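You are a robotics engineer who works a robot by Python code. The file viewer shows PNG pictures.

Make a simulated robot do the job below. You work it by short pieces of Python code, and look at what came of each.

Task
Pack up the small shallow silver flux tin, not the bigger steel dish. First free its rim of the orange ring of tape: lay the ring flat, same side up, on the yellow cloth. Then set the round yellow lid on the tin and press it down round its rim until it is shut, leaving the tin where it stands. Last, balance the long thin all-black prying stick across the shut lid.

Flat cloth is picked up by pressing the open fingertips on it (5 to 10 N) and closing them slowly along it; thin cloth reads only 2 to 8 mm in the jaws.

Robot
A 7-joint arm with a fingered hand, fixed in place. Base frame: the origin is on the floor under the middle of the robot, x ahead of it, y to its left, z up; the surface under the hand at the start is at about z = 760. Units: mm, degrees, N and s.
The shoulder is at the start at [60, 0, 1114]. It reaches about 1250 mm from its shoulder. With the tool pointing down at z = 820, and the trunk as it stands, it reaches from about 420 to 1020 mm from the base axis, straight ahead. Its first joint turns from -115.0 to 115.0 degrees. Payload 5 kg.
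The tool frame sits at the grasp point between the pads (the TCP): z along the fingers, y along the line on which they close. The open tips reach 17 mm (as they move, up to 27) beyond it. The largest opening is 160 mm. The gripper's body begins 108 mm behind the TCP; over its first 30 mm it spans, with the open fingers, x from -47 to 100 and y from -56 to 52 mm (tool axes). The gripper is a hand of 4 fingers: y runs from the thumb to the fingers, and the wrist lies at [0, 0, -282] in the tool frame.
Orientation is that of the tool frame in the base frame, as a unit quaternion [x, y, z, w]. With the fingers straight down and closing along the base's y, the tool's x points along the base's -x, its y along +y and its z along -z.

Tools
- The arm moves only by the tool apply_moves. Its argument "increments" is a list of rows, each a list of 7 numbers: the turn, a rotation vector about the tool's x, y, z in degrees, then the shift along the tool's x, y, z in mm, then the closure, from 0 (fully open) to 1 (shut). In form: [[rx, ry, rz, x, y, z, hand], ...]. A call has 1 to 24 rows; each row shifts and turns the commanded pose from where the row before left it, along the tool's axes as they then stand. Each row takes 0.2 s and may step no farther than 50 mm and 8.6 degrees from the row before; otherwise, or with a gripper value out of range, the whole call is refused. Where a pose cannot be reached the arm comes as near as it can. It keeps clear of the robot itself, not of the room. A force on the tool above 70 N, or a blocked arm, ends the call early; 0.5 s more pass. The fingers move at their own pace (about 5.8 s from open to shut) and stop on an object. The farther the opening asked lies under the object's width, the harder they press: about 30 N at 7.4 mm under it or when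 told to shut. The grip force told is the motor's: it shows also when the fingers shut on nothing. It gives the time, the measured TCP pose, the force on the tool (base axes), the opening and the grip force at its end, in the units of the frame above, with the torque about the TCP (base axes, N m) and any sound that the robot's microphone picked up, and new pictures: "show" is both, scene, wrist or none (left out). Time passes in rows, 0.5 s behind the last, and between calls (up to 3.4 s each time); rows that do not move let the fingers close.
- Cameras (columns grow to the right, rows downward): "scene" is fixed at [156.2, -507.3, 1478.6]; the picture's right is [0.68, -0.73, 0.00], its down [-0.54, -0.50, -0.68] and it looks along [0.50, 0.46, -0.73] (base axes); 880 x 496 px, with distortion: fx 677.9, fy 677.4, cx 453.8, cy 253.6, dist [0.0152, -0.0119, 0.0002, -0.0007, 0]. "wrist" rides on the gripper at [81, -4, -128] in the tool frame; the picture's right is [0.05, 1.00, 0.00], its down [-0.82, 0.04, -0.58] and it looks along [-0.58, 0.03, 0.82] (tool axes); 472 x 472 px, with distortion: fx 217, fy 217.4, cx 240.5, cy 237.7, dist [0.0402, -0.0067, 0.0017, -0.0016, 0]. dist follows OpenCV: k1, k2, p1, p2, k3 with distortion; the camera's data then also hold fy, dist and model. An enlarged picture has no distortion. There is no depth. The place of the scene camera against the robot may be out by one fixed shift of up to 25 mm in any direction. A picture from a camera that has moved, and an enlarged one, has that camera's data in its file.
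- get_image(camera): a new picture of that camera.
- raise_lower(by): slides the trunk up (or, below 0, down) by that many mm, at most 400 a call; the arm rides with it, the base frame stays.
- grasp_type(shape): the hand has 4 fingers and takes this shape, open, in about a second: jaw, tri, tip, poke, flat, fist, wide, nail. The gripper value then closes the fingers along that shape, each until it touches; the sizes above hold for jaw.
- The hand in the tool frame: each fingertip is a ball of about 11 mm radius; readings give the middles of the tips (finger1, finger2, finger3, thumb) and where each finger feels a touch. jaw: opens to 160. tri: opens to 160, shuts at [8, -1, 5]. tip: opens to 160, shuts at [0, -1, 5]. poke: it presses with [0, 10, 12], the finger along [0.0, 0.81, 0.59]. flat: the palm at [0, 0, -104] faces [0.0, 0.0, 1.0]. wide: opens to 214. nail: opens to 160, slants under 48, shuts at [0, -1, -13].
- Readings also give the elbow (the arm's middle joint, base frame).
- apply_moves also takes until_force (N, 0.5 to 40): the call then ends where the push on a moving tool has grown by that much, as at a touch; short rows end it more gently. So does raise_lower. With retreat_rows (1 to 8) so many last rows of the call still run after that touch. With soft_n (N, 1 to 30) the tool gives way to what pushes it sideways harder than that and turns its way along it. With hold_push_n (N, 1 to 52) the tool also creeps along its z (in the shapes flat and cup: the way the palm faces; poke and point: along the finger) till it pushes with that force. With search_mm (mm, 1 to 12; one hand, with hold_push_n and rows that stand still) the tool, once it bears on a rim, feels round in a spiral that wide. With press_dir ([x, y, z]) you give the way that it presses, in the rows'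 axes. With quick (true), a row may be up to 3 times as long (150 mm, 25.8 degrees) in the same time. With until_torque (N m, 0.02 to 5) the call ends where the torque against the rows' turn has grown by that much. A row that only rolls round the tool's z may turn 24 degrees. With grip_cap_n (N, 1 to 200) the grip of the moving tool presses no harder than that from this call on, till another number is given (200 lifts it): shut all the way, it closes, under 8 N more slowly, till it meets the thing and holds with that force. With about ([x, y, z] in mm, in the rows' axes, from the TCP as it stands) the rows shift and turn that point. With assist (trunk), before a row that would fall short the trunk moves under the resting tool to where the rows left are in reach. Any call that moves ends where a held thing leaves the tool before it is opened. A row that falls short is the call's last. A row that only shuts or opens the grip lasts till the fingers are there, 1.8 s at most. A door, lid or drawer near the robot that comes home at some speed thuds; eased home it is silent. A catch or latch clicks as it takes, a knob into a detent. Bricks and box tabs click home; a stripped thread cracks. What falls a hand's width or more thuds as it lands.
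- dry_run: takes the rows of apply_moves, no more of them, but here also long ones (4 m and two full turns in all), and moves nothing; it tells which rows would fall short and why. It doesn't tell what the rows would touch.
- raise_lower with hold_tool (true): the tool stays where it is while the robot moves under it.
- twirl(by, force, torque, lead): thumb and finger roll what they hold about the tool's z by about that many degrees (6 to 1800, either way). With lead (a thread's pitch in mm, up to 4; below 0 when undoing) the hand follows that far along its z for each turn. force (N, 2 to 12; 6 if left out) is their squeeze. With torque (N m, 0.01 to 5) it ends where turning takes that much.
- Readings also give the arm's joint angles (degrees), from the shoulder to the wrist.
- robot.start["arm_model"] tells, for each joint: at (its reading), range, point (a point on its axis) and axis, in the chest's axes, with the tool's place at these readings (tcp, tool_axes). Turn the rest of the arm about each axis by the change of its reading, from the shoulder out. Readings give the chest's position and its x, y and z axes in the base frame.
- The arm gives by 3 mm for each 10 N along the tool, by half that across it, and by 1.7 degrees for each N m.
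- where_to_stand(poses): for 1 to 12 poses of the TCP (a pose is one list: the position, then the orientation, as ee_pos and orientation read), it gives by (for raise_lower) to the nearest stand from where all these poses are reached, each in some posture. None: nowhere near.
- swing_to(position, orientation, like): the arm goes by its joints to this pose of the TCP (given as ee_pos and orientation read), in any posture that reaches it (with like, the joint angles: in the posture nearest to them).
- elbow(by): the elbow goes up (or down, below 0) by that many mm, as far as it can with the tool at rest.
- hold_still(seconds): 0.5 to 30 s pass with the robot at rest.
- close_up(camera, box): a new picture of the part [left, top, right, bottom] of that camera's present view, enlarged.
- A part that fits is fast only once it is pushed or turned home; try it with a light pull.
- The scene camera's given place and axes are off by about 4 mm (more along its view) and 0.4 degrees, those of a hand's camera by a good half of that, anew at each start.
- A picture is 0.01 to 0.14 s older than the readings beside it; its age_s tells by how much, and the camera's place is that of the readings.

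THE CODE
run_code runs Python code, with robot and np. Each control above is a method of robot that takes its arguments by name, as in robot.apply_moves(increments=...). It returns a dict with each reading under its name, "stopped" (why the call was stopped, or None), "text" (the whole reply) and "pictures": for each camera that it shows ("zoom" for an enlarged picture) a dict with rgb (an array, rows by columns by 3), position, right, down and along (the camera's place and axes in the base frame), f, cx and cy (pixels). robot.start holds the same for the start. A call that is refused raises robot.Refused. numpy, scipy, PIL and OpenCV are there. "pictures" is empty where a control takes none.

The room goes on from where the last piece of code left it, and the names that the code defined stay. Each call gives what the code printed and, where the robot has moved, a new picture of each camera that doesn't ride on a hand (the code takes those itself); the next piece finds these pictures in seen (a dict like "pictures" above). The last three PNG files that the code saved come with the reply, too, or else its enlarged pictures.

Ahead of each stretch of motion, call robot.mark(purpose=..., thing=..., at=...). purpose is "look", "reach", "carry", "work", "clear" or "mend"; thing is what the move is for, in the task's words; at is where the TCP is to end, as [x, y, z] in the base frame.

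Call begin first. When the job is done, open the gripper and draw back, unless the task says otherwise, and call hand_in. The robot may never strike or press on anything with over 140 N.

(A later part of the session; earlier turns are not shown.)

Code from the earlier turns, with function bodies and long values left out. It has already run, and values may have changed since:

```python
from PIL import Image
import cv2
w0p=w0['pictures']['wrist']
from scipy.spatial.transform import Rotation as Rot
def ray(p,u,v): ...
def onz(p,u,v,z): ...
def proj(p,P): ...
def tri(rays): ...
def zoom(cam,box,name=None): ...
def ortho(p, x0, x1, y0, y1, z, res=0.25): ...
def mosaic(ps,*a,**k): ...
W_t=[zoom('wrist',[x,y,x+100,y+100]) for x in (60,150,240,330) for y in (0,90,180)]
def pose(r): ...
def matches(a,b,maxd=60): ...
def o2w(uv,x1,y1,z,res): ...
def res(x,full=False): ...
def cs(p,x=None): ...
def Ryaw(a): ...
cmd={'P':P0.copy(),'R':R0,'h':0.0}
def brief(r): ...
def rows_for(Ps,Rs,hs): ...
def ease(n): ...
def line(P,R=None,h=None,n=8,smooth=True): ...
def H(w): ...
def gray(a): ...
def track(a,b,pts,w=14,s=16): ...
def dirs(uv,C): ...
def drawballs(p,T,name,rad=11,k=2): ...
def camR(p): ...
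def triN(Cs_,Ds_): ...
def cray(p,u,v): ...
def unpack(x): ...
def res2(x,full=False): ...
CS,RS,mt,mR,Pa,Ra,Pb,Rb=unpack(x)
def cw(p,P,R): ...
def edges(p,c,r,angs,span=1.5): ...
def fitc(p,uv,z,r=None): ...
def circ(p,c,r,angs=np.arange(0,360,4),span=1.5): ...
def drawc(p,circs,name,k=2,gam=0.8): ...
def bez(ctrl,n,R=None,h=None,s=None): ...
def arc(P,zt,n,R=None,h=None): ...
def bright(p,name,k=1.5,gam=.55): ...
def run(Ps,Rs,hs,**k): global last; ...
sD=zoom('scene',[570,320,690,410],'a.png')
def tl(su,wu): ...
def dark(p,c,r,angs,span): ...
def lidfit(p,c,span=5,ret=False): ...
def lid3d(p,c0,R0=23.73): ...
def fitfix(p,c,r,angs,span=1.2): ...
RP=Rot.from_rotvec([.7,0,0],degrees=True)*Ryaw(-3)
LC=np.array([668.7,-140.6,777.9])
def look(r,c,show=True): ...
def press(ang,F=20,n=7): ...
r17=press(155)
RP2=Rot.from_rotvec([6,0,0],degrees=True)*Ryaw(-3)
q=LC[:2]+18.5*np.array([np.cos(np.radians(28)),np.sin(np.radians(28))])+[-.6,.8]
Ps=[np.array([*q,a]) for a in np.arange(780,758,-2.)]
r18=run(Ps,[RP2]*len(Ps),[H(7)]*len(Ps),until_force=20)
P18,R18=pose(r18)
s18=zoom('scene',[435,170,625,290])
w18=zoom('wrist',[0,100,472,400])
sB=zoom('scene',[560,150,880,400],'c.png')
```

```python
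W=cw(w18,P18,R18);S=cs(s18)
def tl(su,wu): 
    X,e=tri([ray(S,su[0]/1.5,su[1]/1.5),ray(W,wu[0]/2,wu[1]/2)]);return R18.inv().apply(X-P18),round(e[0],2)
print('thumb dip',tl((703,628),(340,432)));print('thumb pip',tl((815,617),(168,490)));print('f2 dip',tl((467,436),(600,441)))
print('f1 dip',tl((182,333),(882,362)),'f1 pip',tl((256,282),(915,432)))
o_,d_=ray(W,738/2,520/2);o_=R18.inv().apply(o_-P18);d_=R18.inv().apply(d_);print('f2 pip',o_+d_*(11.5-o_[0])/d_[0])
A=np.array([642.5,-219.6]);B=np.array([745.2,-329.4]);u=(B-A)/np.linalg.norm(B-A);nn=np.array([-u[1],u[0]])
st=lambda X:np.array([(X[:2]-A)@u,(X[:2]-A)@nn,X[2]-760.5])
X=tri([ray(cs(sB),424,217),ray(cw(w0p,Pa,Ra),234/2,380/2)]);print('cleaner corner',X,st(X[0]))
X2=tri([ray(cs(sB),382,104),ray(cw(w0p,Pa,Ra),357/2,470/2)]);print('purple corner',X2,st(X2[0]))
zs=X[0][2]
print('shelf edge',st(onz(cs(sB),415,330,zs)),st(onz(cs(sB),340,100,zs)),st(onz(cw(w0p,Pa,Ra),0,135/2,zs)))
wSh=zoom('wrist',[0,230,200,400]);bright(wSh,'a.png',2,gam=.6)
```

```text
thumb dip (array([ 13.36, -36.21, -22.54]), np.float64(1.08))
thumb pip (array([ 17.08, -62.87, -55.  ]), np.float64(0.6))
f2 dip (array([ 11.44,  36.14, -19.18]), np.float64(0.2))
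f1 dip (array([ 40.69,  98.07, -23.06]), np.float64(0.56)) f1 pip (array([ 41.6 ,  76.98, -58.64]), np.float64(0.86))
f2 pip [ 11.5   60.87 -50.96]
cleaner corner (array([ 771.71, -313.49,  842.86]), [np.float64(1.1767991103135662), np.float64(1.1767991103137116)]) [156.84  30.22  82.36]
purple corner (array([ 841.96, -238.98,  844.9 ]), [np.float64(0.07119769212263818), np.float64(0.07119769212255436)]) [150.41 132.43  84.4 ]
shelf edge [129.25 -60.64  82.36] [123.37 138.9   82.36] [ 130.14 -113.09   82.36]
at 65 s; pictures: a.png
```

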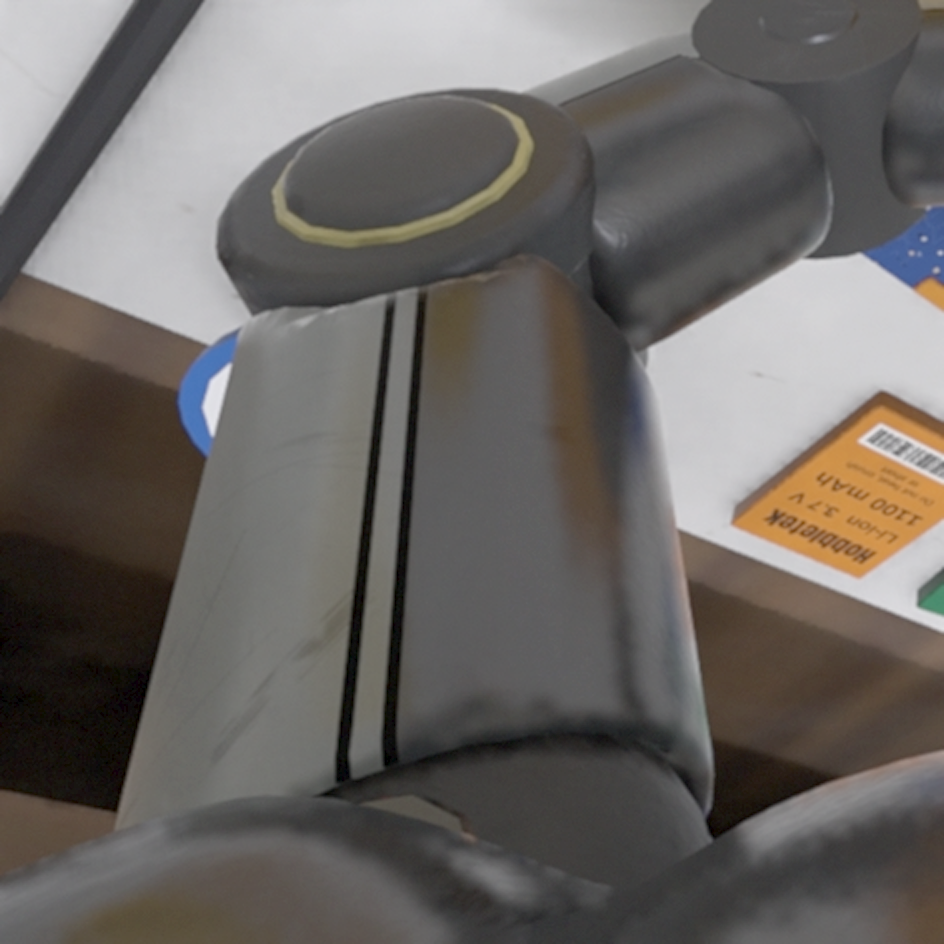

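```python
def seg(a,b,ra,rb,n=8):
    t=np.linspace(0,1,n)[:,None];return np.c_[np.array(a)*(1-t)+np.array(b)*t,ra*(1-t)+rb*t]
def knuckle(c,r,hw):
    th=np.linspace(0,2*np.pi,16,endpoint=False)
    return np.array([[c[0]+x,c[1]+r*np.cos(a),c[2]+r*np.sin(a),0] for x in(-hw,0,hw) for a in th])
thumb=np.vstack([seg([0,-20.5,-13.5],[0,-42,-25],11.5,11.5),seg([0,-42,-25],[0,-65,-58],12,13),seg([0,-65,-58],[0,-42,-120],16,16),knuckle([0,-42,-25],11.5,13.5),knuckle([0,-65,-58],15,16)])
f2=np.vstack([seg([0,18.5,-11],[0,43.5,-21],10,10),seg([0,43.5,-21],[0,65,-54],10.5,11),seg([0,65,-54],[0,40,-110],12,12),knuckle([0,43.5,-21],9.5,11.5)])
def idle(x,dr):
    p=[[x,95,4],[x,90,-18],[x,73,-55],[x,40,-110]] if dr else [[x,124,-14],[x,110,-35],[x,84,-66],[x,40,-110]]
    return np.vstack([seg(p[i],p[i+1],11,12) for i in range(3)])
idl=np.vstack([idle(x,d) for x in(-30,30) for d in(0,1)])
body=np.array([[x,y,z,0] for x in(-50,50) for y in(-57,0,55) for z in(-108,-140,-170,-220)])
def dcyl(X,c,r,top):
    a=np.linalg.norm(X[:,:2]-c,axis=1)-r;b=X[:,2]-top
    return np.where((a>0)&(b>0),np.hypot(a,b),np.maximum(a,b))
def clear(P,R,pts):
    X=P+R.apply(pts[:,:3]);s=(X[:,:2]-A)@u;t=(X[:,:2]-A)@nn;h=X[:,2]-760.5
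    a=127-.03*t-s;b=np.maximum(h-85,58-h);sh=np.where((a>0)&(b>0),np.hypot(a,b),np.maximum(a,b))
    d={'spool':dcyl(X,[744.5,-251.3],24,788.2),'dish':dcyl(X,[622,-327],42,795.5),'tin':dcyl(X,[668,-144],27,778),'shelf':sh,'cleaner':np.where(h>80,152-s,99),'bottle':dcyl(X,[563,-405],40,945)}
    return {k:round(float((v-pts[:,3]).min()),1) for k,v in d.items()}
allp=np.vstack([thumb,f2,idl,body])
yaw0=np.degrees(np.arctan2(u[1],u[0]));print(yaw0)
def Rg(al,roll,pitch): return Ryaw(yaw0+al)*Rot.from_rotvec([0,pitch,0],degrees=True)*Rot.from_rotvec([-roll,0,0],degrees=True)
print(Rg(0,4,0).apply([0,1,0]),Rg(0,0,10).apply([0,0,1]))
for roll,dt_ in ((0,0),(3,0),(3,4)):
    print('roll',roll,'shift',dt_,' alpha:',list(range(-30,50,5)))
    for s0_ in range(25,90,5):
        print(s0_,[int(min(clear(np.r_[A+u*s0_,760.5]+Rg(al,0,0).apply([0,dt_,0]),Rg(al,roll,0),allp).values())) for al in range(-30,50,5)])
print(circ(cs(sD),[622,-327,795],42,angs=np.r_[-40:200:3]))
wD2=W_t[0];p=cw(wD2,Pa,Ra)
for z in (793,795,797,799): print(circ(cs(sD),onz(cs(sD),361,222,z),42,angs=np.r_[-40:200:3],span=2))
drawc(p,[[622,-327,795,42]],'a.png')
```

```text
-46.91364122033876
[0.73 0.68 0.07] [-0.12  0.13 -0.98]
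roll 0 shift 0  alpha: [-30, -25, -20, -15, -10, -5, 0, 5, 10, 15, 20, 25, 30, 35, 40, 45]
25 [-24, -19, -13, -7, 0, 3, 0, -8, -16, -23, -29, -32, -27, -19, -11, -13]
30 [-22, -19, -15, -10, -3, 0, -3, -5, -12, -20, -27, -32, -31, -23, -14, -9]
35 [-19, -18, -15, -10, -6, -3, -6, -7, -8, -16, -23, -31, -32, -26, -17, -9]
40 [-15, -15, -15, -11, -8, -6, -7, -9, -10, -11, -19, -27, -32, -28, -20, -11]
45 [-11, -13, -13, -10, -9, -7, -10, -11, -12, -12, -14, -22, -28, -27, -21, -13]
50 [-11, -10, -10, -10, -9, -10, -12, -12, -12, -12, -11, -17, -23, -25, -20, -14]
55 [-12, -12, -10, -9, -10, -12, -12, -12, -12, -12, -11, -12, -18, -21, -19, -14]
60 [-15, -14, -13, -12, -11, -12, -12, -12, -12, -12, -9, -7, -13, -16, -16, -14]
65 [-19, -17, -16, -14, -13, -12, -12, -12, -12, -10, -8, -6, -11, -14, -14, -14]
70 [-20, -19, -17, -17, -16, -14, -12, -12, -11, -9, -6, -4, -9, -14, -14, -14]
75 [-23, -20, -19, -17, -17, -17, -15, -13, -9, -7, -4, -1, -5, -14, -14, -14]
80 [-23, -23, -20, -18, -18, -17, -17, -15, -13, -9, -5, -1, -4, -11, -14, -14]
85 [-24, -24, -23, -20, -18, -18, -18, -17, -16, -14, -10, -6, -7, -10, -14, -16]
roll 3 shift 0  alpha: [-30, -25, -20, -15, -10, -5, 0, 5, 10, 15, 20, 25, 30, 35, 40, 45]
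25 [-23, -19, -13, -7, 0, 1, -2, -8, -15, -22, -27, -27, -26, -19, -11, -13]
30 [-22, -19, -15, -9, -2, -2, -5, -8, -12, -19, -26, -27, -27, -23, -14, -9]
35 [-19, -18, -15, -11, -5, -5, -8, -10, -11, -15, -23, -27, -27, -26, -17, -9]
40 [-16, -16, -14, -11, -7, -8, -11, -11, -12, -12, -19, -27, -27, -27, -20, -11]
45 [-11, -13, -12, -11, -8, -11, -11, -13, -14, -14, -14, -22, -27, -27, -21, -13]
50 [-9, -10, -11, -10, -10, -11, -13, -14, -15, -14, -13, -17, -23, -25, -20, -13]
55 [-11, -10, -9, -10, -11, -13, -15, -15, -15, -14, -12, -12, -18, -21, -19, -13]
60 [-15, -13, -12, -11, -13, -15, -15, -15, -15, -13, -11, -10, -13, -17, -16, -12]
65 [-19, -15, -15, -13, -14, -15, -15, -15, -14, -12, -11, -8, -8, -12, -12, -9]
70 [-22, -19, -15, -15, -15, -15, -15, -14, -12, -11, -9, -5, -7, -8, -9, -8]
75 [-24, -23, -19, -16, -15, -15, -14, -13, -11, -10, -6, -2, -4, -8, -8, -10]
80 [-24, -24, -22, -17, -16, -16, -15, -14, -13, -9, -5, -2, -5, -8, -10, -13]
85 [-24, -24, -24, -21, -16, -16, -16, -16, -15, -13, -10, -7, -10, -13, -15, -18]
roll 3 shift 4  alpha: [-30, -25, -20, -15, -10, -5, 0, 5, 10, 15, 20, 25, 30, 35, 40, 45]
25 [-20, -17, -11, -4, 2, 3, 0, -6, -13, -20, -25, -27, -25, -19, -11, -13]
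30 [-19, -16, -11, -6, 0, 0, -3, -5, -10, -17, -24, -27, -27, -23, -15, -10]
35 [-16, -15, -11, -8, -2, -3, -5, -8, -9, -14, -22, -27, -27, -27, -18, -9]
40 [-12, -12, -11, -8, -3, -6, -8, -10, -11, -11, -18, -26, -27, -27, -21, -12]
45 [-9, -11, -10, -8, -6, -8, -10, -11, -11, -11, -14, -22, -27, -27, -23, -15]
50 [-11, -10, -8, -6, -8, -10, -11, -11, -11, -11, -11, -18, -25, -27, -24, -16]
55 [-15, -13, -10, -10, -10, -11, -11, -11, -11, -11, -11, -13, -20, -25, -23, -16]
60 [-16, -15, -15, -12, -11, -11, -12, -12, -11, -11, -10, -8, -15, -20, -20, -15]
65 [-19, -16, -15, -15, -13, -11, -12, -11, -11, -11, -9, -6, -10, -15, -16, -13]
70 [-24, -19, -16, -16, -15, -14, -12, -11, -11, -9, -7, -3, -6, -10, -12, -10]
75 [-24, -24, -19, -17, -16, -16, -15, -13, -10, -7, -4, -1, -3, -8, -8, -8]
80 [-24, -24, -24, -19, -17, -17, -16, -15, -13, -9, -5, -1, -3, -8, -9, -11]
85 [-24, -24, -24, -23, -17, -17, -17, -16, -15, -13, -10, -6, -8, -10, -12, -15]
[ 622.44 -326.89  795.     41.89    0.15]
[ 623.85 -326.67  793.     42.15    0.08]
[ 622.46 -327.17  795.     42.02    0.07]
[ 621.07 -327.68  797.     41.9     0.07]
[ 619.67 -328.18  799.     41.77    0.06]
at 65 s; pictures: a.png
```

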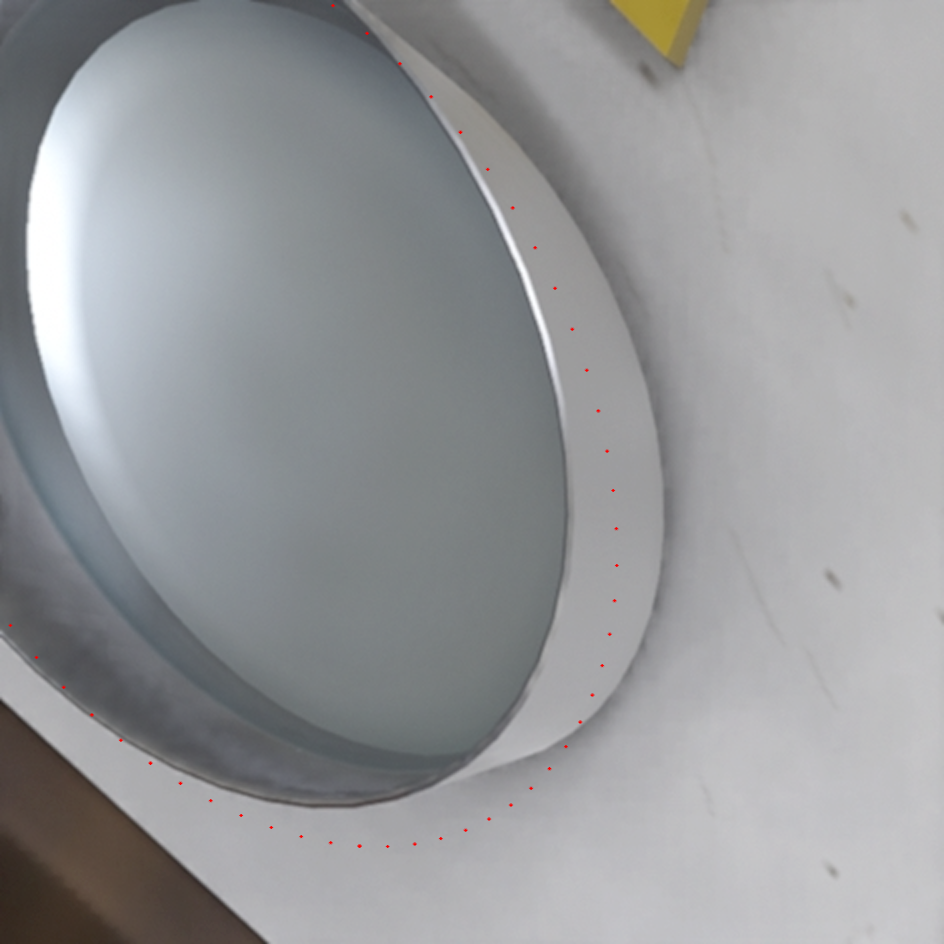

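```python
for z in (799,800.5,802):
    c=circ(cs(sD),onz(cs(sD),361,222,z),42,angs=np.r_[-40:200:3],span=2);print(c,circ(p,c[:3],42,angs=np.r_[-60:140:3],span=1.5))
def clear(P,R,pts):
    X=P+R.apply(pts[:,:3]);s=(X[:,:2]-A)@u;t=(X[:,:2]-A)@nn;h=X[:,2]-760.5
    a=127-.03*t-s;b=np.maximum(h-85,58-h);sh=np.where((a>0)&(b>0),np.hypot(a,b),np.maximum(a,b))
    d={'spool':dcyl(X,[744.5,-251.3],24,788.2),'dish':dcyl(X,[618.6,-328.5],41.8,800.6),'tin':dcyl(X,TIN,27,778),'shelf':sh,'cleaner':np.where(h>80,152-s,99),'bottle':dcyl(X,[563,-405],40,945)}
    return {k:round(float((v-pts[:,3]).min()),1) for k,v in d.items()}
TIN=[668,-144]
for s0_ in (24,28,32,36,75):
    out=[]
    for al in range(-30,40,2):
        for roll in (0,2,4,6,8):
            for pitch in (0,5,10,15):
                if -13.5+10.5-124*np.sin(np.radians(roll))+30*np.sin(np.radians(pitch))>-3: continue
                c=clear(np.r_[A+u*s0_,760.5]+Rg(al,0,0).apply([0,3,0]),Rg(al,roll,pitch),allp)
                out.append((min(c.values()),al,roll,pitch,c))
    out.sort(key=lambda x:-x[0])
    print(s0_);[print('  ',o_) for o_ in out[:2]+[o_ for o_ in out if o_[3]==0][:2]]
# top view with the idle fingers' tracks
m=mosaic([cw(p_,Pa,Ra) for p_ in W_t],560,880,-380,-40,762,res=0.35)
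def px(X): return (int((-40-X[1])/.35),int((880-X[0])/.35))
for al,col in((-8,(255,0,0)),(-14,(0,160,0))):
    P=np.r_[A+u*28,760.5];R=Rg(al,0,0)
    for q,rr in [((x,y,0),10) for x in(-30,30) for y in(100,127)]+[((0,21,0),10),((0,46,0),11),((0,-18,0),12),((0,-40,0),14),((0,-52,0),14)]:
        cv2.circle(m,px(P+R.apply(q)),int(rr/.35),col,1,cv2.LINE_AA)
for c,rr in(([744.5,-251.3],24),([618.6,-328.5],41.8),(TIN,27)): cv2.circle(m,px(c),int(rr/.35),(255,0,255),1,cv2.LINE_AA)
Image.fromarray(m).save('a.png')
```

```text
[ 619.67 -328.18  799.     41.77    0.06] [ 618.25 -329.54  799.     41.79    0.1 ]
[ 618.63 -328.55  800.5    41.68    0.06] [ 618.03 -329.21  800.5    41.73    0.07]
[ 617.58 -328.93  802.     41.59    0.06] [ 618.14 -328.4   802.     41.54    0.07]
24
   (3.0, -8, 0, 0, {'spool': 4.7, 'dish': 3.0, 'tin': 13.0, 'shelf': 45.5, 'cleaner': 70.4, 'bottle': 78.3})
   (2.9, -6, 0, 0, {'spool': 7.5, 'dish': 2.9, 'tin': 9.8, 'shelf': 48.7, 'cleaner': 72.2, 'bottle': 77.3})
   (3.0, -8, 0, 0, {'spool': 4.7, 'dish': 3.0, 'tin': 13.0, 'shelf': 45.5, 'cleaner': 70.4, 'bottle': 78.3})
   (2.9, -6, 0, 0, {'spool': 7.5, 'dish': 2.9, 'tin': 9.8, 'shelf': 48.7, 'cleaner': 72.2, 'bottle': 77.3})
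28
   (2.9, -6, 0, 0, {'spool': 4.9, 'dish': 2.9, 'tin': 13.3, 'shelf': 44.7, 'cleaner': 68.2, 'bottle': 75.7})
   (2.3, -8, 0, 0, {'spool': 2.3, 'dish': 2.9, 'tin': 16.5, 'shelf': 41.5, 'cleaner': 66.4, 'bottle': 76.6})
   (2.9, -6, 0, 0, {'spool': 4.9, 'dish': 2.9, 'tin': 13.3, 'shelf': 44.7, 'cleaner': 68.2, 'bottle': 75.7})
   (2.3, -8, 0, 0, {'spool': 2.3, 'dish': 2.9, 'tin': 16.5, 'shelf': 41.5, 'cleaner': 66.4, 'bottle': 76.6})
32
   (0.4, -6, 0, 0, {'spool': 2.6, 'dish': 0.4, 'tin': 16.8, 'shelf': 40.8, 'cleaner': 64.2, 'bottle': 74.2})
   (0.2, -8, 0, 0, {'spool': 0.2, 'dish': 1.8, 'tin': 20.1, 'shelf': 37.6, 'cleaner': 62.4, 'bottle': 75.0})
   (0.4, -6, 0, 0, {'spool': 2.6, 'dish': 0.4, 'tin': 16.8, 'shelf': 40.8, 'cleaner': 64.2, 'bottle': 74.2})
   (0.2, -8, 0, 0, {'spool': 0.2, 'dish': 1.8, 'tin': 20.1, 'shelf': 37.6, 'cleaner': 62.4, 'bottle': 75.0})
36
   (-1.5, -8, 0, 0, {'spool': -1.5, 'dish': -0.8, 'tin': 23.7, 'shelf': 33.6, 'cleaner': 58.4, 'bottle': 73.5})
   (-2.0, -6, 0, 0, {'spool': 0.6, 'dish': -2.0, 'tin': 20.4, 'shelf': 36.8, 'cleaner': 60.2, 'bottle': 72.8})
   (-1.5, -8, 0, 0, {'spool': -1.5, 'dish': -0.8, 'tin': 23.7, 'shelf': 33.6, 'cleaner': 58.4, 'bottle': 73.5})
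   (-2.0, -6, 0, 0, {'spool': 0.6, 'dish': -2.0, 'tin': 20.4, 'shelf': 36.8, 'cleaner': 60.2, 'bottle': 72.8})
75
   (2.9, 26, 0, 0, {'spool': 3.7, 'dish': 2.9, 'tin': 3.8, 'shelf': 5.7, 'cleaner': 8.4, 'bottle': 69.3})
   (1.3, 24, 0, 0, {'spool': 2.3, 'dish': 1.3, 'tin': 8.1, 'shelf': 8.0, 'cleaner': 9.4, 'bottle': 68.4})
   (2.9, 26, 0, 0, {'spool': 3.7, 'dish': 2.9, 'tin': 3.8, 'shelf': 5.7, 'cleaner': 8.4, 'bottle': 69.3})
   (1.3, 24, 0, 0, {'spool': 2.3, 'dish': 1.3, 'tin': 8.1, 'shelf': 8.0, 'cleaner': 9.4, 'bottle': 68.4})
at 65 s; pictures: a.png
```

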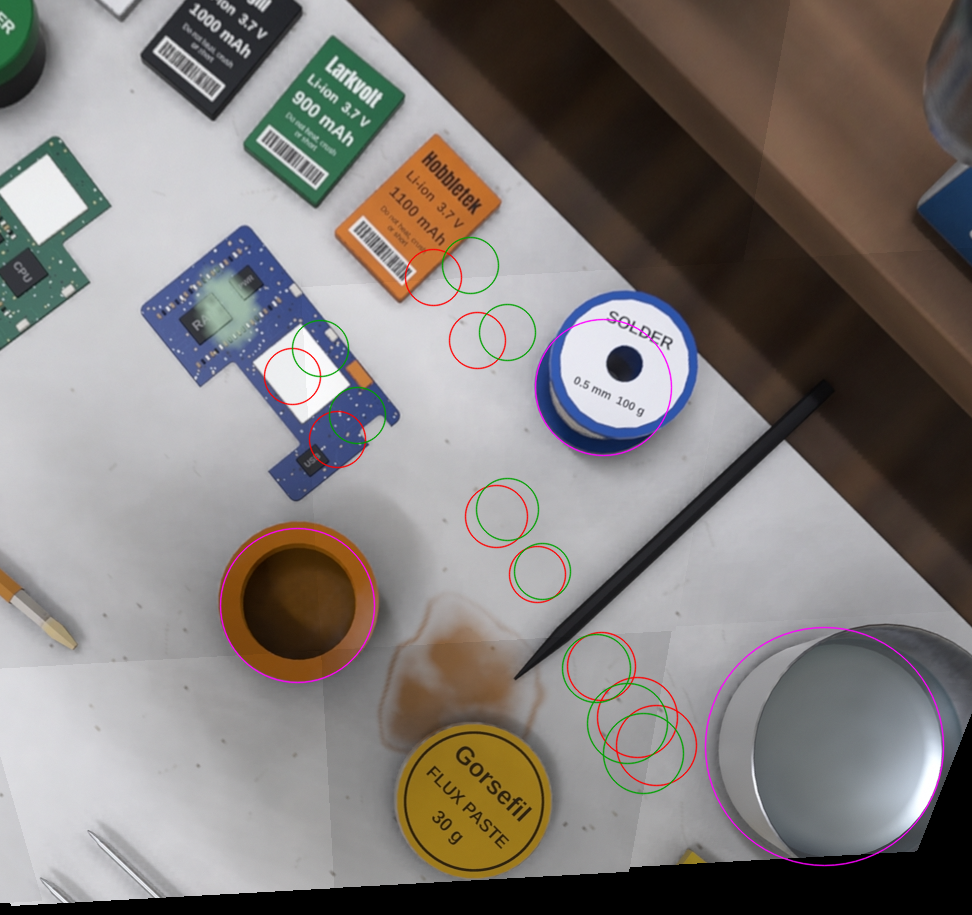

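```python
tgt=cmd['P']+[-4.2,-7.8,0]
robot.mark(purpose='mend',thing='small shallow silver flux tin',at=[float(a) for a in tgt])
r=run(*line(tgt,n=4))
S,W=look(r,[667.6,-145,777.8],show=False)
AL=-13;S0=29
RG=Rg(AL,1.5,0)
PG=np.r_[A+u*S0,760.5]+Rg(AL,0,0).apply([0,1.2,0])
robot.mark(purpose='reach',thing='long thin all-black prying stick',at=[float(a) for a in PG])
Ps,Rs,hs=arc([PG[0],PG[1],790],835,18,R=RG,h=H(16))
hs[:3]=[H(7)]*3
for P_,R_ in list(zip(Ps,Rs))[4:]: print(P_,clear(P_-[0,0,3],R_,allp))
print(np.abs(np.array(rows_for(Ps,Rs,hs))).max(0))
```

```text
{'stopped': None, 't': 66.3, 'ee_pos': [683.1, -137.6, 775.4], 'orientation': [0.025, 0.998, 0.049, 0.001], 'force': [1.5, 3.8, 11.4], 'moment': [-0.16, 0.02, -0.02], 'gripper_width': 7.3, 'grasp_force': 0.1, 'shape': 'nail', 'fingertips': [[29.9, 125.4, -14.4], [-0.4, 13.1, -12.0], [-29.3, 123.5, -13.4], [0.2, -15.0, -15.4]], 'touch': [None, None, None, [0.4, -16.0, -3.2]], 'joint angles': [26.2, 45.9, 14.7, 106.1, -9.6, 30.8, -94.5], "joints allow a turn about the tool's z of": [330.0, -120.0], 'chest position': [-0.9, -0.0, 1113.7]}
S lid [ 666.91 -143.54  777.69    0.26    0.37    0.01   75.  ]
W lid [ 666.96 -144.33  777.5     0.19    0.3     0.01   76.  ]
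[ 679.4  -143.93  800.96] {'spool': 60.2, 'dish': 79.4, 'tin': 19.9, 'shelf': 90.4, 'cleaner': 86.4, 'bottle': 159.7}
[ 678.32 -150.41  809.06] {'spool': 63.3, 'dish': 79.7, 'tin': 28.1, 'shelf': 91.7, 'cleaner': 86.6, 'bottle': 153.2}
[ 676.62 -160.58  816.03] {'spool': 66.9, 'dish': 76.7, 'tin': 36.4, 'shelf': 93.0, 'cleaner': 86.9, 'bottle': 143.8}
[ 674.37 -174.08  820.99] {'spool': 70.6, 'dish': 72.4, 'tin': 42.3, 'shelf': 93.9, 'cleaner': 86.7, 'bottle': 131.3}
[ 671.79 -189.55  823.41] {'spool': 71.6, 'dish': 63.4, 'tin': 43.7, 'shelf': 94.5, 'cleaner': 84.2, 'bottle': 117.0}
[ 669.21 -205.02  823.09] {'spool': 67.5, 'dish': 51.3, 'tin': 37.8, 'shelf': 86.9, 'cleaner': 82.4, 'bottle': 101.8}
[ 666.96 -218.51  820.3 ] {'spool': 51.8, 'dish': 40.7, 'tin': 33.7, 'shelf': 68.7, 'cleaner': 81.9, 'bottle': 89.7}
[ 665.27 -228.68  815.6 ] {'spool': 33.4, 'dish': 32.0, 'tin': 31.2, 'shelf': 52.3, 'cleaner': 75.7, 'bottle': 81.8}
[ 664.18 -235.16  809.81] {'spool': 19.6, 'dish': 24.5, 'tin': 30.4, 'shelf': 39.8, 'cleaner': 69.0, 'bottle': 77.7}
[ 663.63 -238.51  803.76] {'spool': 10.0, 'dish': 18.6, 'tin': 30.4, 'shelf': 32.1, 'cleaner': 63.9, 'bottle': 76.2}
[ 663.41 -239.81  798.24] {'spool': 4.2, 'dish': 14.2, 'tin': 30.2, 'shelf': 28.7, 'cleaner': 61.0, 'bottle': 76.1}
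[ 663.35 -240.14  793.85] {'spool': 1.8, 'dish': 11.6, 'tin': 29.8, 'shelf': 27.7, 'cleaner': 60.4, 'bottle': 76.3}
[ 663.35 -240.18  791.  ] {'spool': 0.9, 'dish': 10.5, 'tin': 29.4, 'shelf': 27.7, 'cleaner': 60.9, 'bottle': 76.4}
[ 663.35 -240.18  790.  ] {'spool': 0.5, 'dish': 10.2, 'tin': 29.2, 'shelf': 27.8, 'cleaner': 60.8, 'bottle': 76.5}
[ 0.49  0.49  7.01  6.67 14.93  8.71  0.96]
at 66 s; pictures: scene, 155_zoom.png, 156_zoom.png
```

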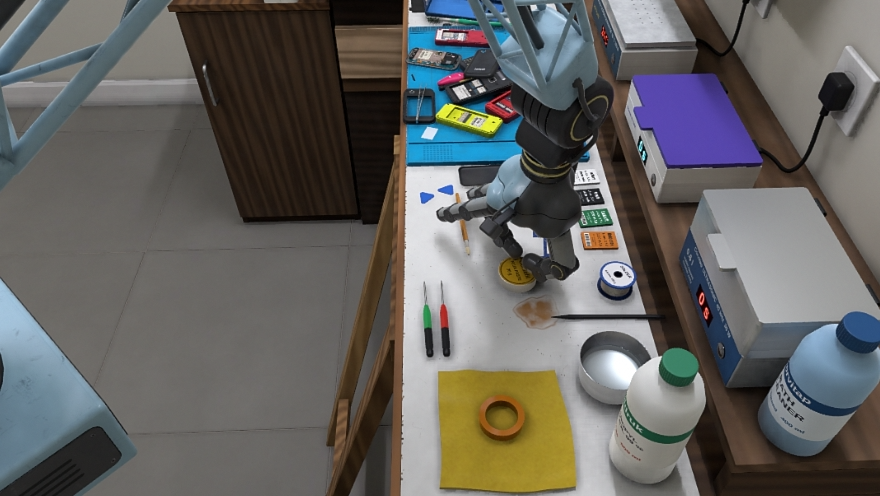

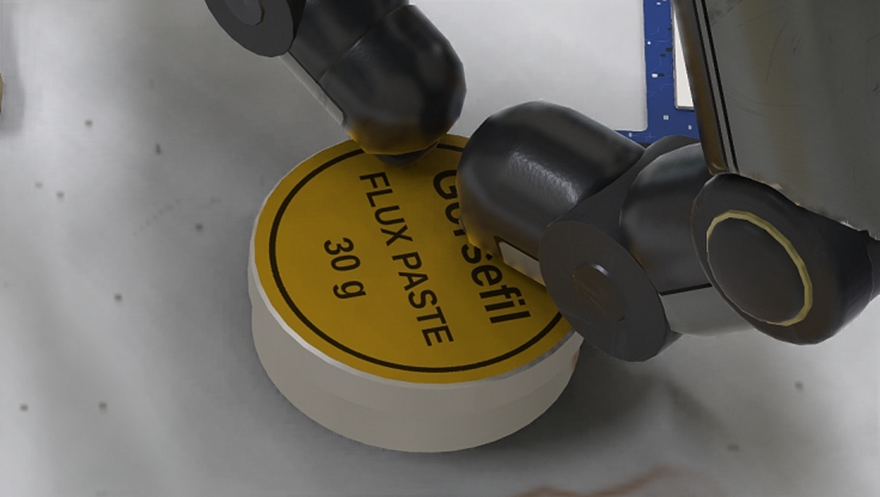

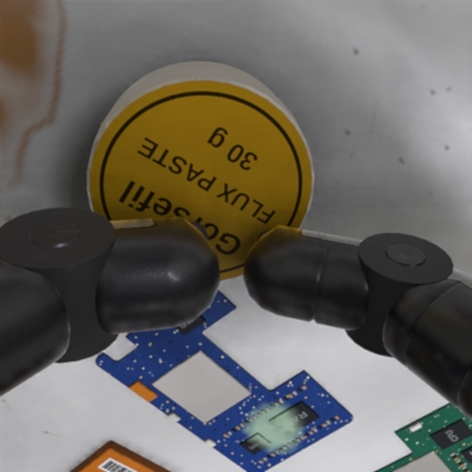

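```python
cmd['P'][2]-=2
Ps,Rs,hs=arc([PG[0],PG[1],774],835,18,R=RG,h=H(16));hs[:3]=[H(7)]*3
openp=np.vstack([thumb,f2,idle(30,0),idle(-30,0),body])
print(min(min(clear(P_-[0,0,3],R_,openp).values()) for P_,R_ in list(zip(Ps,Rs))[4:]))
r=run(Ps,Rs,hs);r19=r;P19,R19=pose(r)
print(cmd['P'],(R19*RG.inv()).as_rotvec(degrees=True))
s19=zoom('scene',[480,230,700,400]);bright(s19,'a.png',gam=.7)
w19=zoom('wrist',[30,90,450,400]);bright(w19,'b.png',2,gam=.7)
w19z=zoom('wrist',[170,140,310,300]);bright(w19z,'c.png',2,gam=.6)
```

```text
7.8
{'stopped': None, 't': 70.3, 'ee_pos': [663.4, -240.3, 773.0], 'orientation': [0.5, 0.866, 0.013, 0.005], 'force': [0.1, -0.1, -0.7], 'moment': [0.0, 0.01, 0.0], 'gripper_width': 16.8, 'grasp_force': 0.3, 'shape': 'nail', 'fingertips': [[29.9, 125.4, -14.4], [-0.1, 18.4, -11.8], [-29.3, 123.5, -13.4], [-0.3, -20.1, -14.7]], 'joint angles': [21.4, 45.1, -1.0, 105.8, 4.4, 28.5, -56.1], "joints allow a turn about the tool's z of": [280.0, -170.0], 'chest position': [-0.5, -0.4, 1113.7]}
[ 663.35 -240.18  774.  ] [ 0.25  0.06 -0.08]
at 70 s; pictures: scene, a.png, b.png, c.png
```

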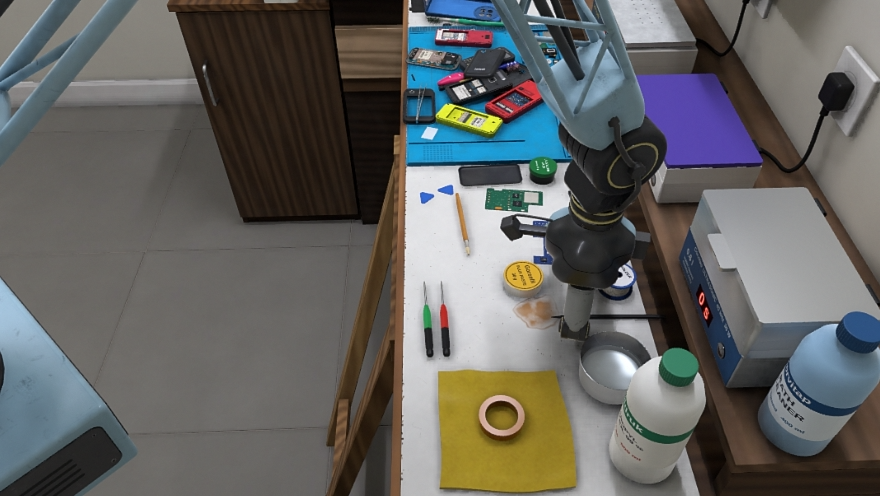

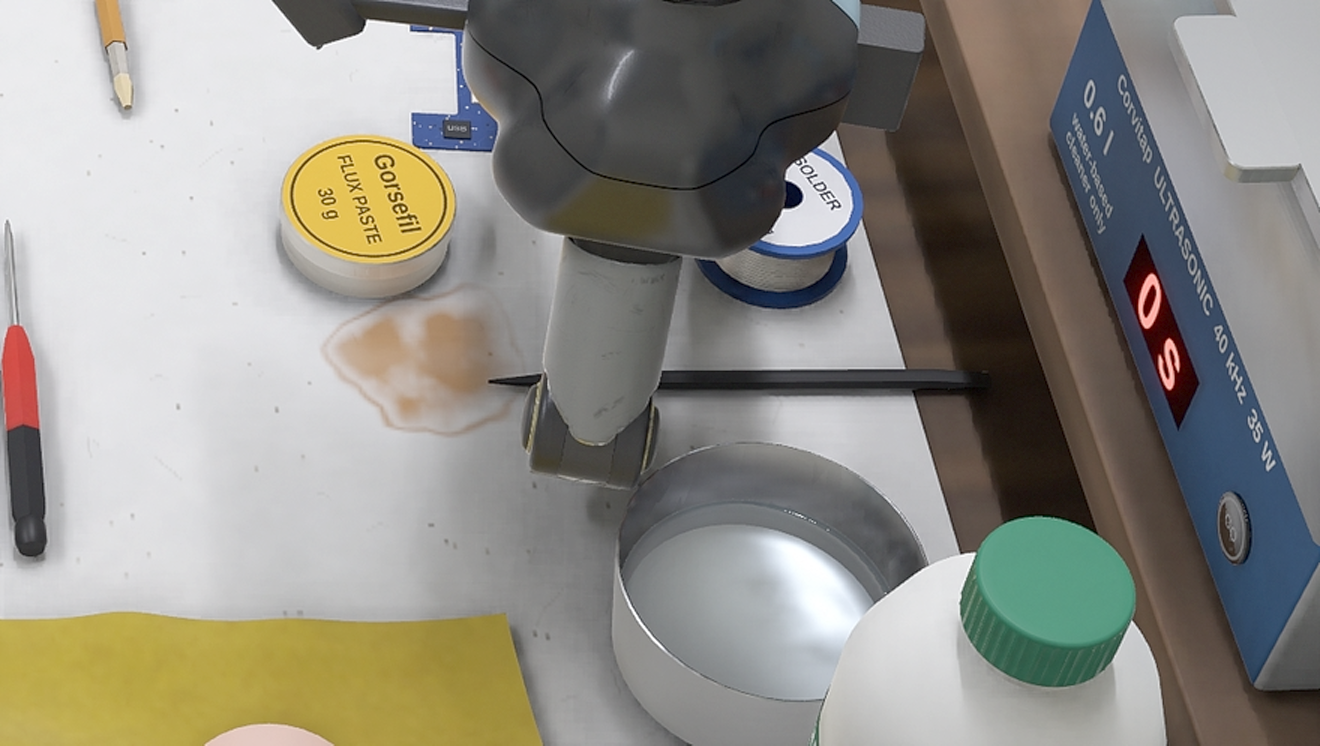

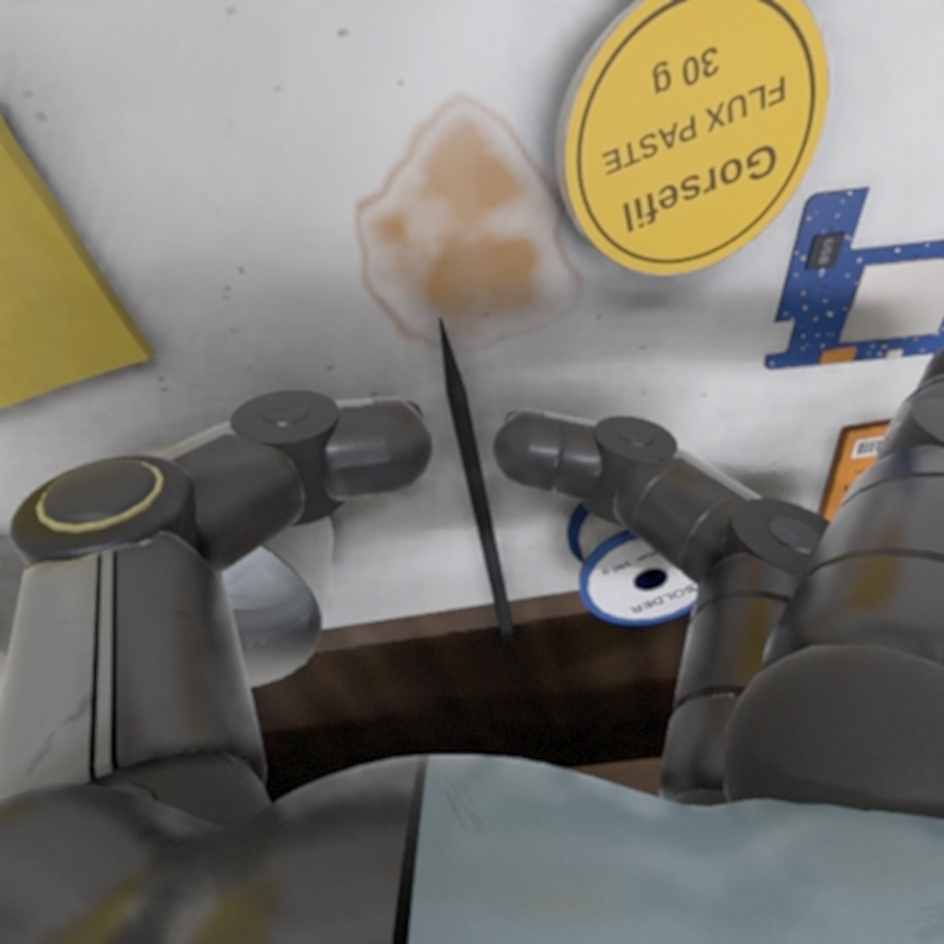

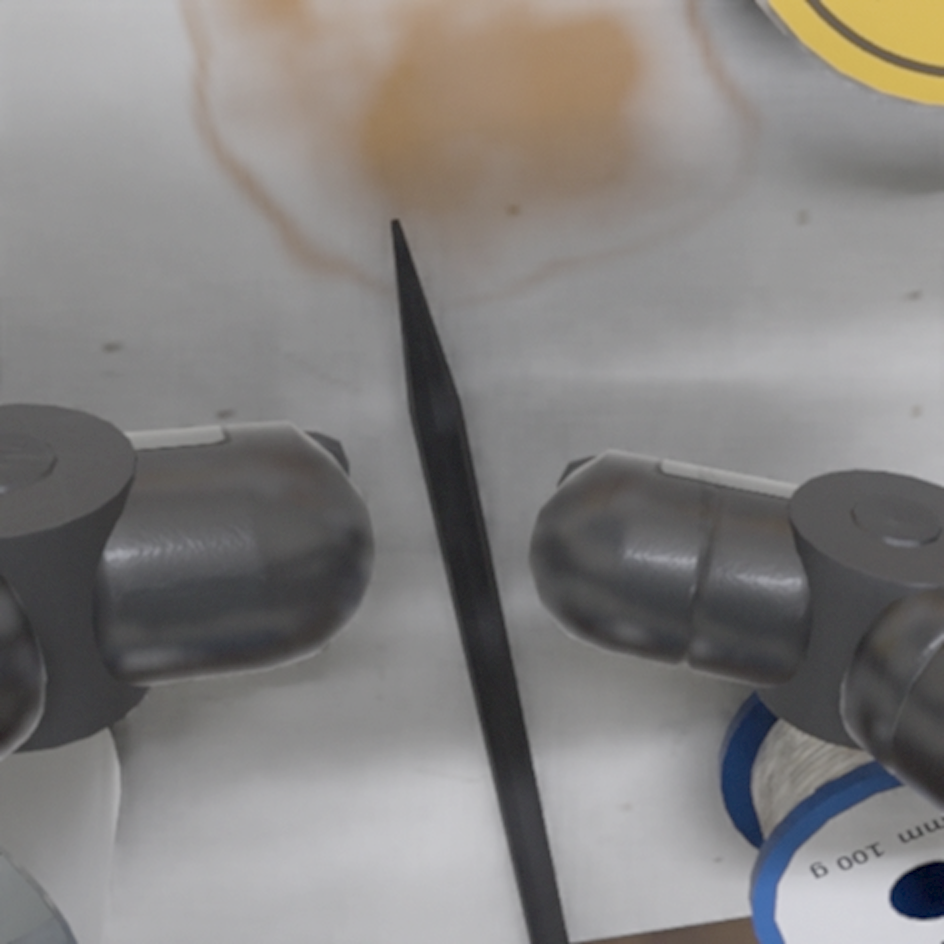

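```python
W=cw(w19z,P19,R19)
for uv in((395,219),(410,408),(463,403),(548,940)):
    X=onz(W,uv[0]/2,uv[1]/2,763.5);print(st(X),RG.inv().apply(X-np.r_[P19[:2],760.5]))
sT19=zoom('scene',[485,252,560,302],'a.png');LC=lid3d(cs(sT19),[667,-145,777.8]);print(LC)
LC=lid3d(cs(sT19),onz(cs(s19),369/1.5,200/1.5,777.8));print(LC)
```

```text
[ 0.06 -0.32  3.  ] [28.26 -7.93 -3.21]
[22.95 -3.33  3.  ] [ 5.27 -5.71 -3.15]
[23.46  3.    3.  ] [ 6.2   0.57 -2.99]
[122.3   -0.66   3.  ] [-90.93  19.23  -2.5 ]
[ 664.34 -154.91  778.57   -0.16    0.03    0.01  120.  ]
[ 664.5  -154.81  778.36   -0.12    0.01    0.    120.  ]
at 70 s; pictures: a.png
```

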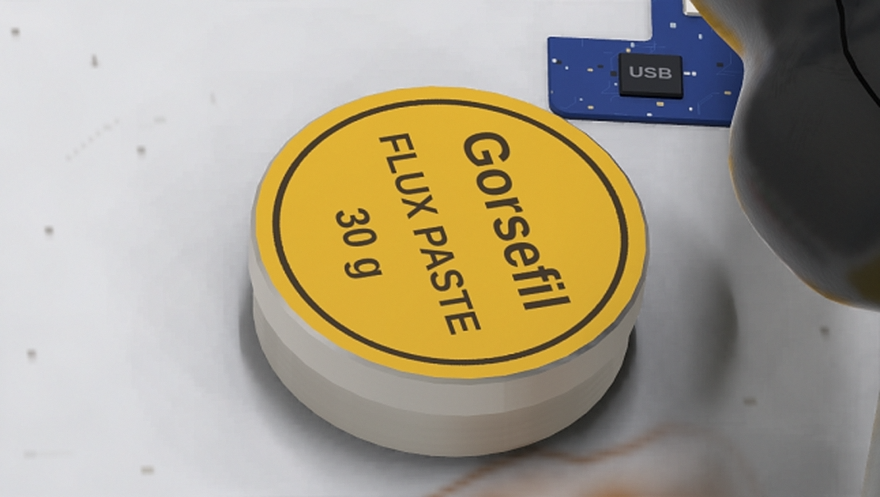

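```python
base=fitfix(cs(sT19),[664.8,-154.6,760.7],25.95,np.arange(135,295,3),span=1.2);print(base)
for z in (777.5,778,778.5): print(lidfit(cs(sT19),[664.8,-154.6,z]))
T0xy=np.array([667.6,-144.9]);dv=T0xy-base[:2];dv/=np.linalg.norm(dv)
th_off=RG.apply([0,-32,-13.3])
end=np.r_[T0xy-38.2*dv-th_off[:2],764.5];pre=end-np.r_[dv*14,0];print(pre,end)
TIN=base[:2]
robot.mark(purpose='mend',thing='small shallow silver flux tin',at=[float(a) for a in end])
a=cmd['P'].copy()
Ps=[a+(pre-a)*f for f in(.04,.14,.3,.5,.68,.83,.93,1)]+[pre+(end-pre)*f for f in(.22,.42,.6,.76,.9,1)]
r=run(Ps,[RG]*len(Ps),[H(40)]*len(Ps));r20=r;P20,R20=pose(r)
w20=zoom('wrist',[130,70,330,290]);bright(w20,'b.png',2,gam=.8)
print(lid3d(cw(w20,P20,R20),[667.6,-145,778]))
s20=zoom('scene',[470,235,590,310],'a.png');print(fitfix(cs(s20),[667.6,-145,760.7],25.95,np.arange(135,215,3),span=2.5))
```

```text
[ 664.88 -154.6   760.7    25.95    0.03]
[ 665.14 -154.38  777.5    23.74    0.01  120.  ]
[ 664.77 -154.63  778.     23.73    0.01  120.  ]
[ 664.4  -154.88  778.5    23.71    0.01  120.  ]
[ 681.47 -178.95  764.5 ] [ 685.25 -165.47  764.5 ]
{'stopped': None, 't': 73.4, 'ee_pos': [686.9, -164.8, 762.3], 'orientation': [0.499, 0.866, 0.012, 0.005], 'force': [-1.3, 0.2, 0.2], 'moment': [-0.01, 0.02, 0.01], 'gripper_width': 39.5, 'grasp_force': 0.1, 'shape': 'nail', 'fingertips': [[29.9, 125.4, -14.4], [0.0, 31.5, -11.6], [-29.3, 123.5, -13.4], [-0.3, -33.6, -14.1]], 'joint angles': [14.2, 45.8, -1.4, 106.1, 4.9, 27.3, -49.7], "joints allow a turn about the tool's z of": [270.0, -180.0], 'chest position': [-0.4, -0.2, 1113.7]}
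[ 669.06 -143.13  776.96   -0.09    0.25    0.01  120.  ]
[ 668.24 -143.41  760.7    25.95    0.02]
at 73 s; pictures: scene, b.png, a.png
```

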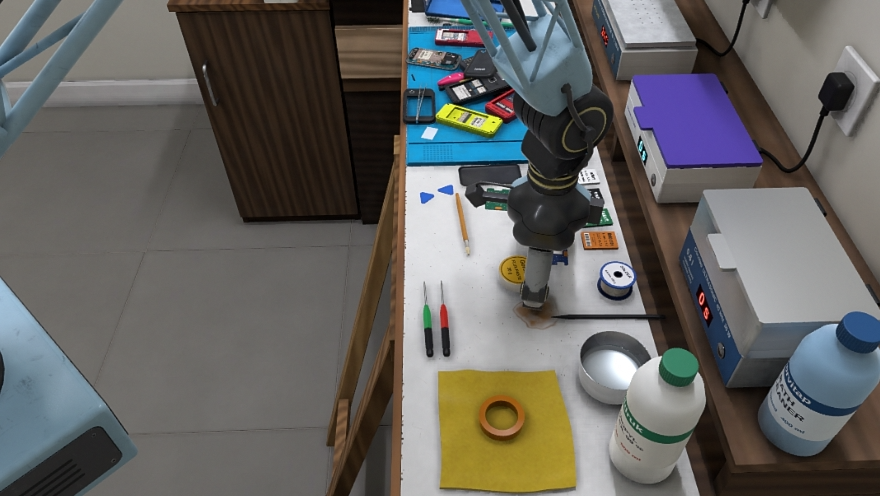

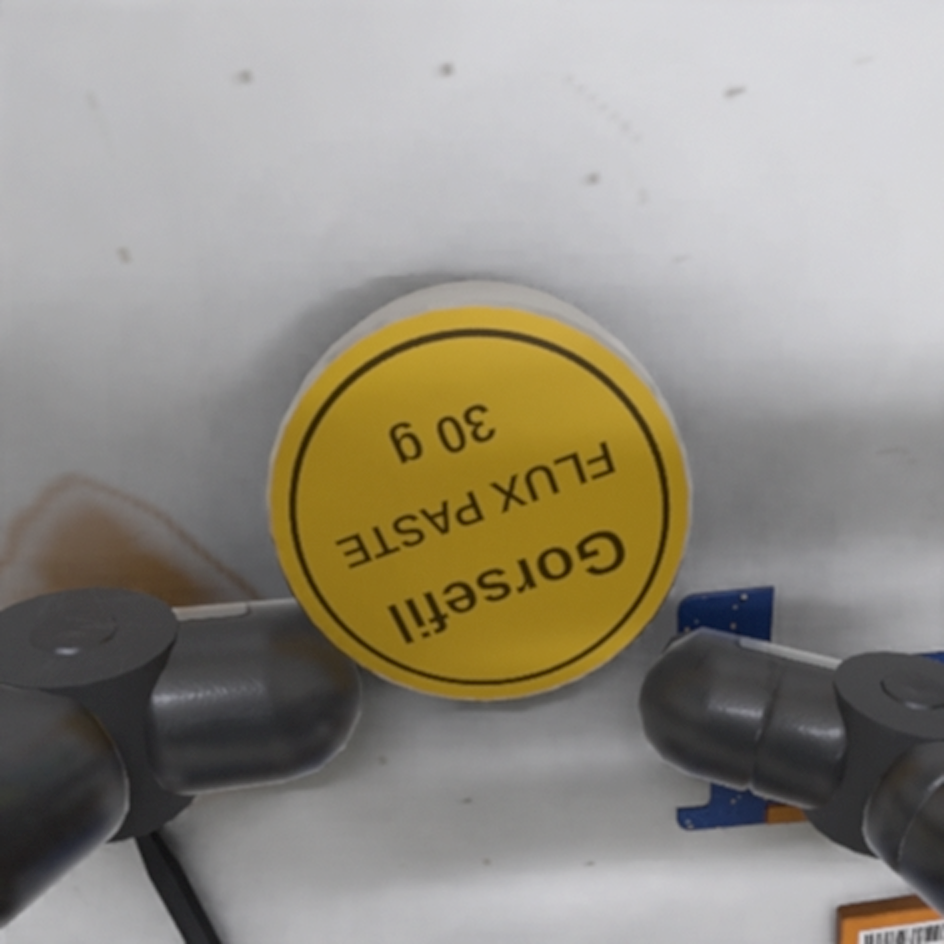

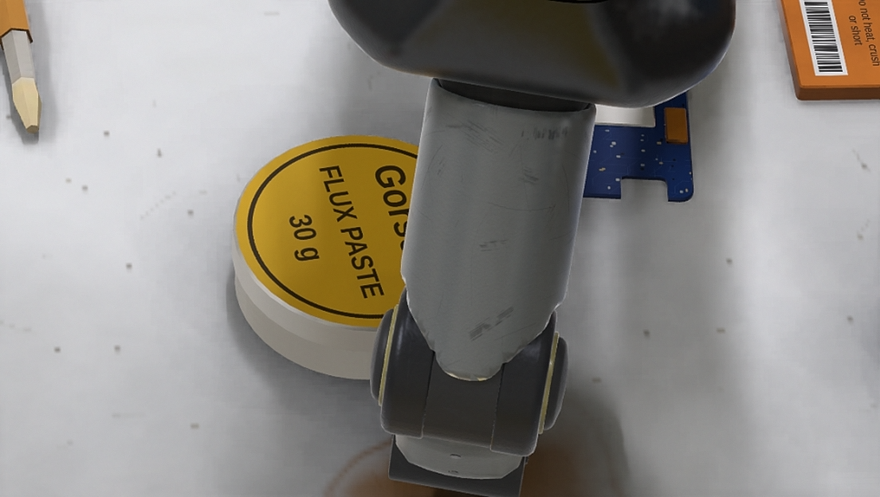

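```python
TIN=[668.2,-143.4]
PG=np.r_[A+u*30,760.5]+Rg(AL,0,0).apply([0,0.6,0])
robot.mark(purpose='reach',thing='long thin all-black prying stick',at=[float(a) for a in PG])
a=cmd['P'].copy();b=np.r_[PG[:2],767.]
Ps,Rs,hs=bez([np.r_[a[:2]+(b-a)[:2]*.25,770],np.r_[a[:2]+(b-a)[:2]*.6,784],np.r_[b[:2],782],b],11,h=H(16));hs[:4]=[H(40)]*4
print(np.array(Ps))
r=run(Ps,Rs,hs)
Ps=[np.r_[PG[:2],z] for z in np.arange(765.5,756,-1.)]
r=run(Ps,[RG]*len(Ps),[H(16)]*len(Ps),until_force=3);r21=r;P21,R21=pose(r)
w21=zoom('wrist',[170,140,310,300]);bright(w21,'b.png',2,gam=.6)
s21=zoom('scene',[520,280,680,390]);bright(s21,'a.png',gam=.7)
```

```text
[[ 684.74 -167.25  765.04]
 [ 683.26 -172.4   766.74]
 [ 680.88 -180.68  769.65]
 [ 677.73 -191.68  773.28]
 [ 674.08 -204.39  776.58]
 [ 670.4  -217.22  778.35]
 [ 667.23 -228.24  777.89]
 [ 665.02 -235.95  775.31]
 [ 663.88 -239.92  771.63]
 [ 663.54 -241.11  768.35]
 [ 663.51 -241.21  767.  ]]
{'stopped': None, 't': 76.1, 'ee_pos': [665.3, -241.8, 766.1], 'orientation': [0.499, 0.866, 0.013, 0.004], 'force': [0.4, -0.1, -0.4], 'moment': [-0.04, 0.0, 0.0], 'gripper_width': 14.4, 'grasp_force': 0.1, 'shape': 'nail', 'fingertips': [[30.1, 121.0, -10.8], [-0.1, 18.5, -11.6], [-30.0, 122.3, -12.9], [0.0, -20.6, -13.9]], 'joint angles': [21.1, 45.8, -1.7, 105.5, 5.4, 28.1, -57.1], "joints allow a turn about the tool's z of": [280.0, -170.0], 'chest position': [-0.0, 0.2, 1113.4]}
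{'stopped': "stopped in row 9: the force on the tool changed by as much as was asked; the commanded pose now lies on the row's line, as far along as the tool got", 't': 78.4, 'ee_pos': [663.4, -241.4, 758.6], 'orientation': [0.499, 0.866, 0.012, 0.005], 'force': [-1.3, -0.7, 0.4], 'moment': [0.01, 0.0, -0.03], 'gripper_width': 15.7, 'grasp_force': 0.1, 'shape': 'nail', 'fingertips': [[29.8, 122.8, -12.3], [-0.1, 18.5, -11.6], [-30.0, 122.3, -12.9], [0.3, -19.9, -13.4]], 'touch': [None, None, None, [-0.2, -21.7, -1.2]], 'joint angles': [21.1, 46.4, -1.6, 105.4, 5.4, 27.6, -57.1], "joints allow a turn about the tool's z of": [280.0, -170.0], 'chest position': [-0.0, 0.2, 1113.4], 'stopped in row 9': "the force on the tool changed by as much as was asked; the commanded pose now lies on the row's line, as far along as the tool got"}
at 78 s; pictures: scene, b.png, a.png
```

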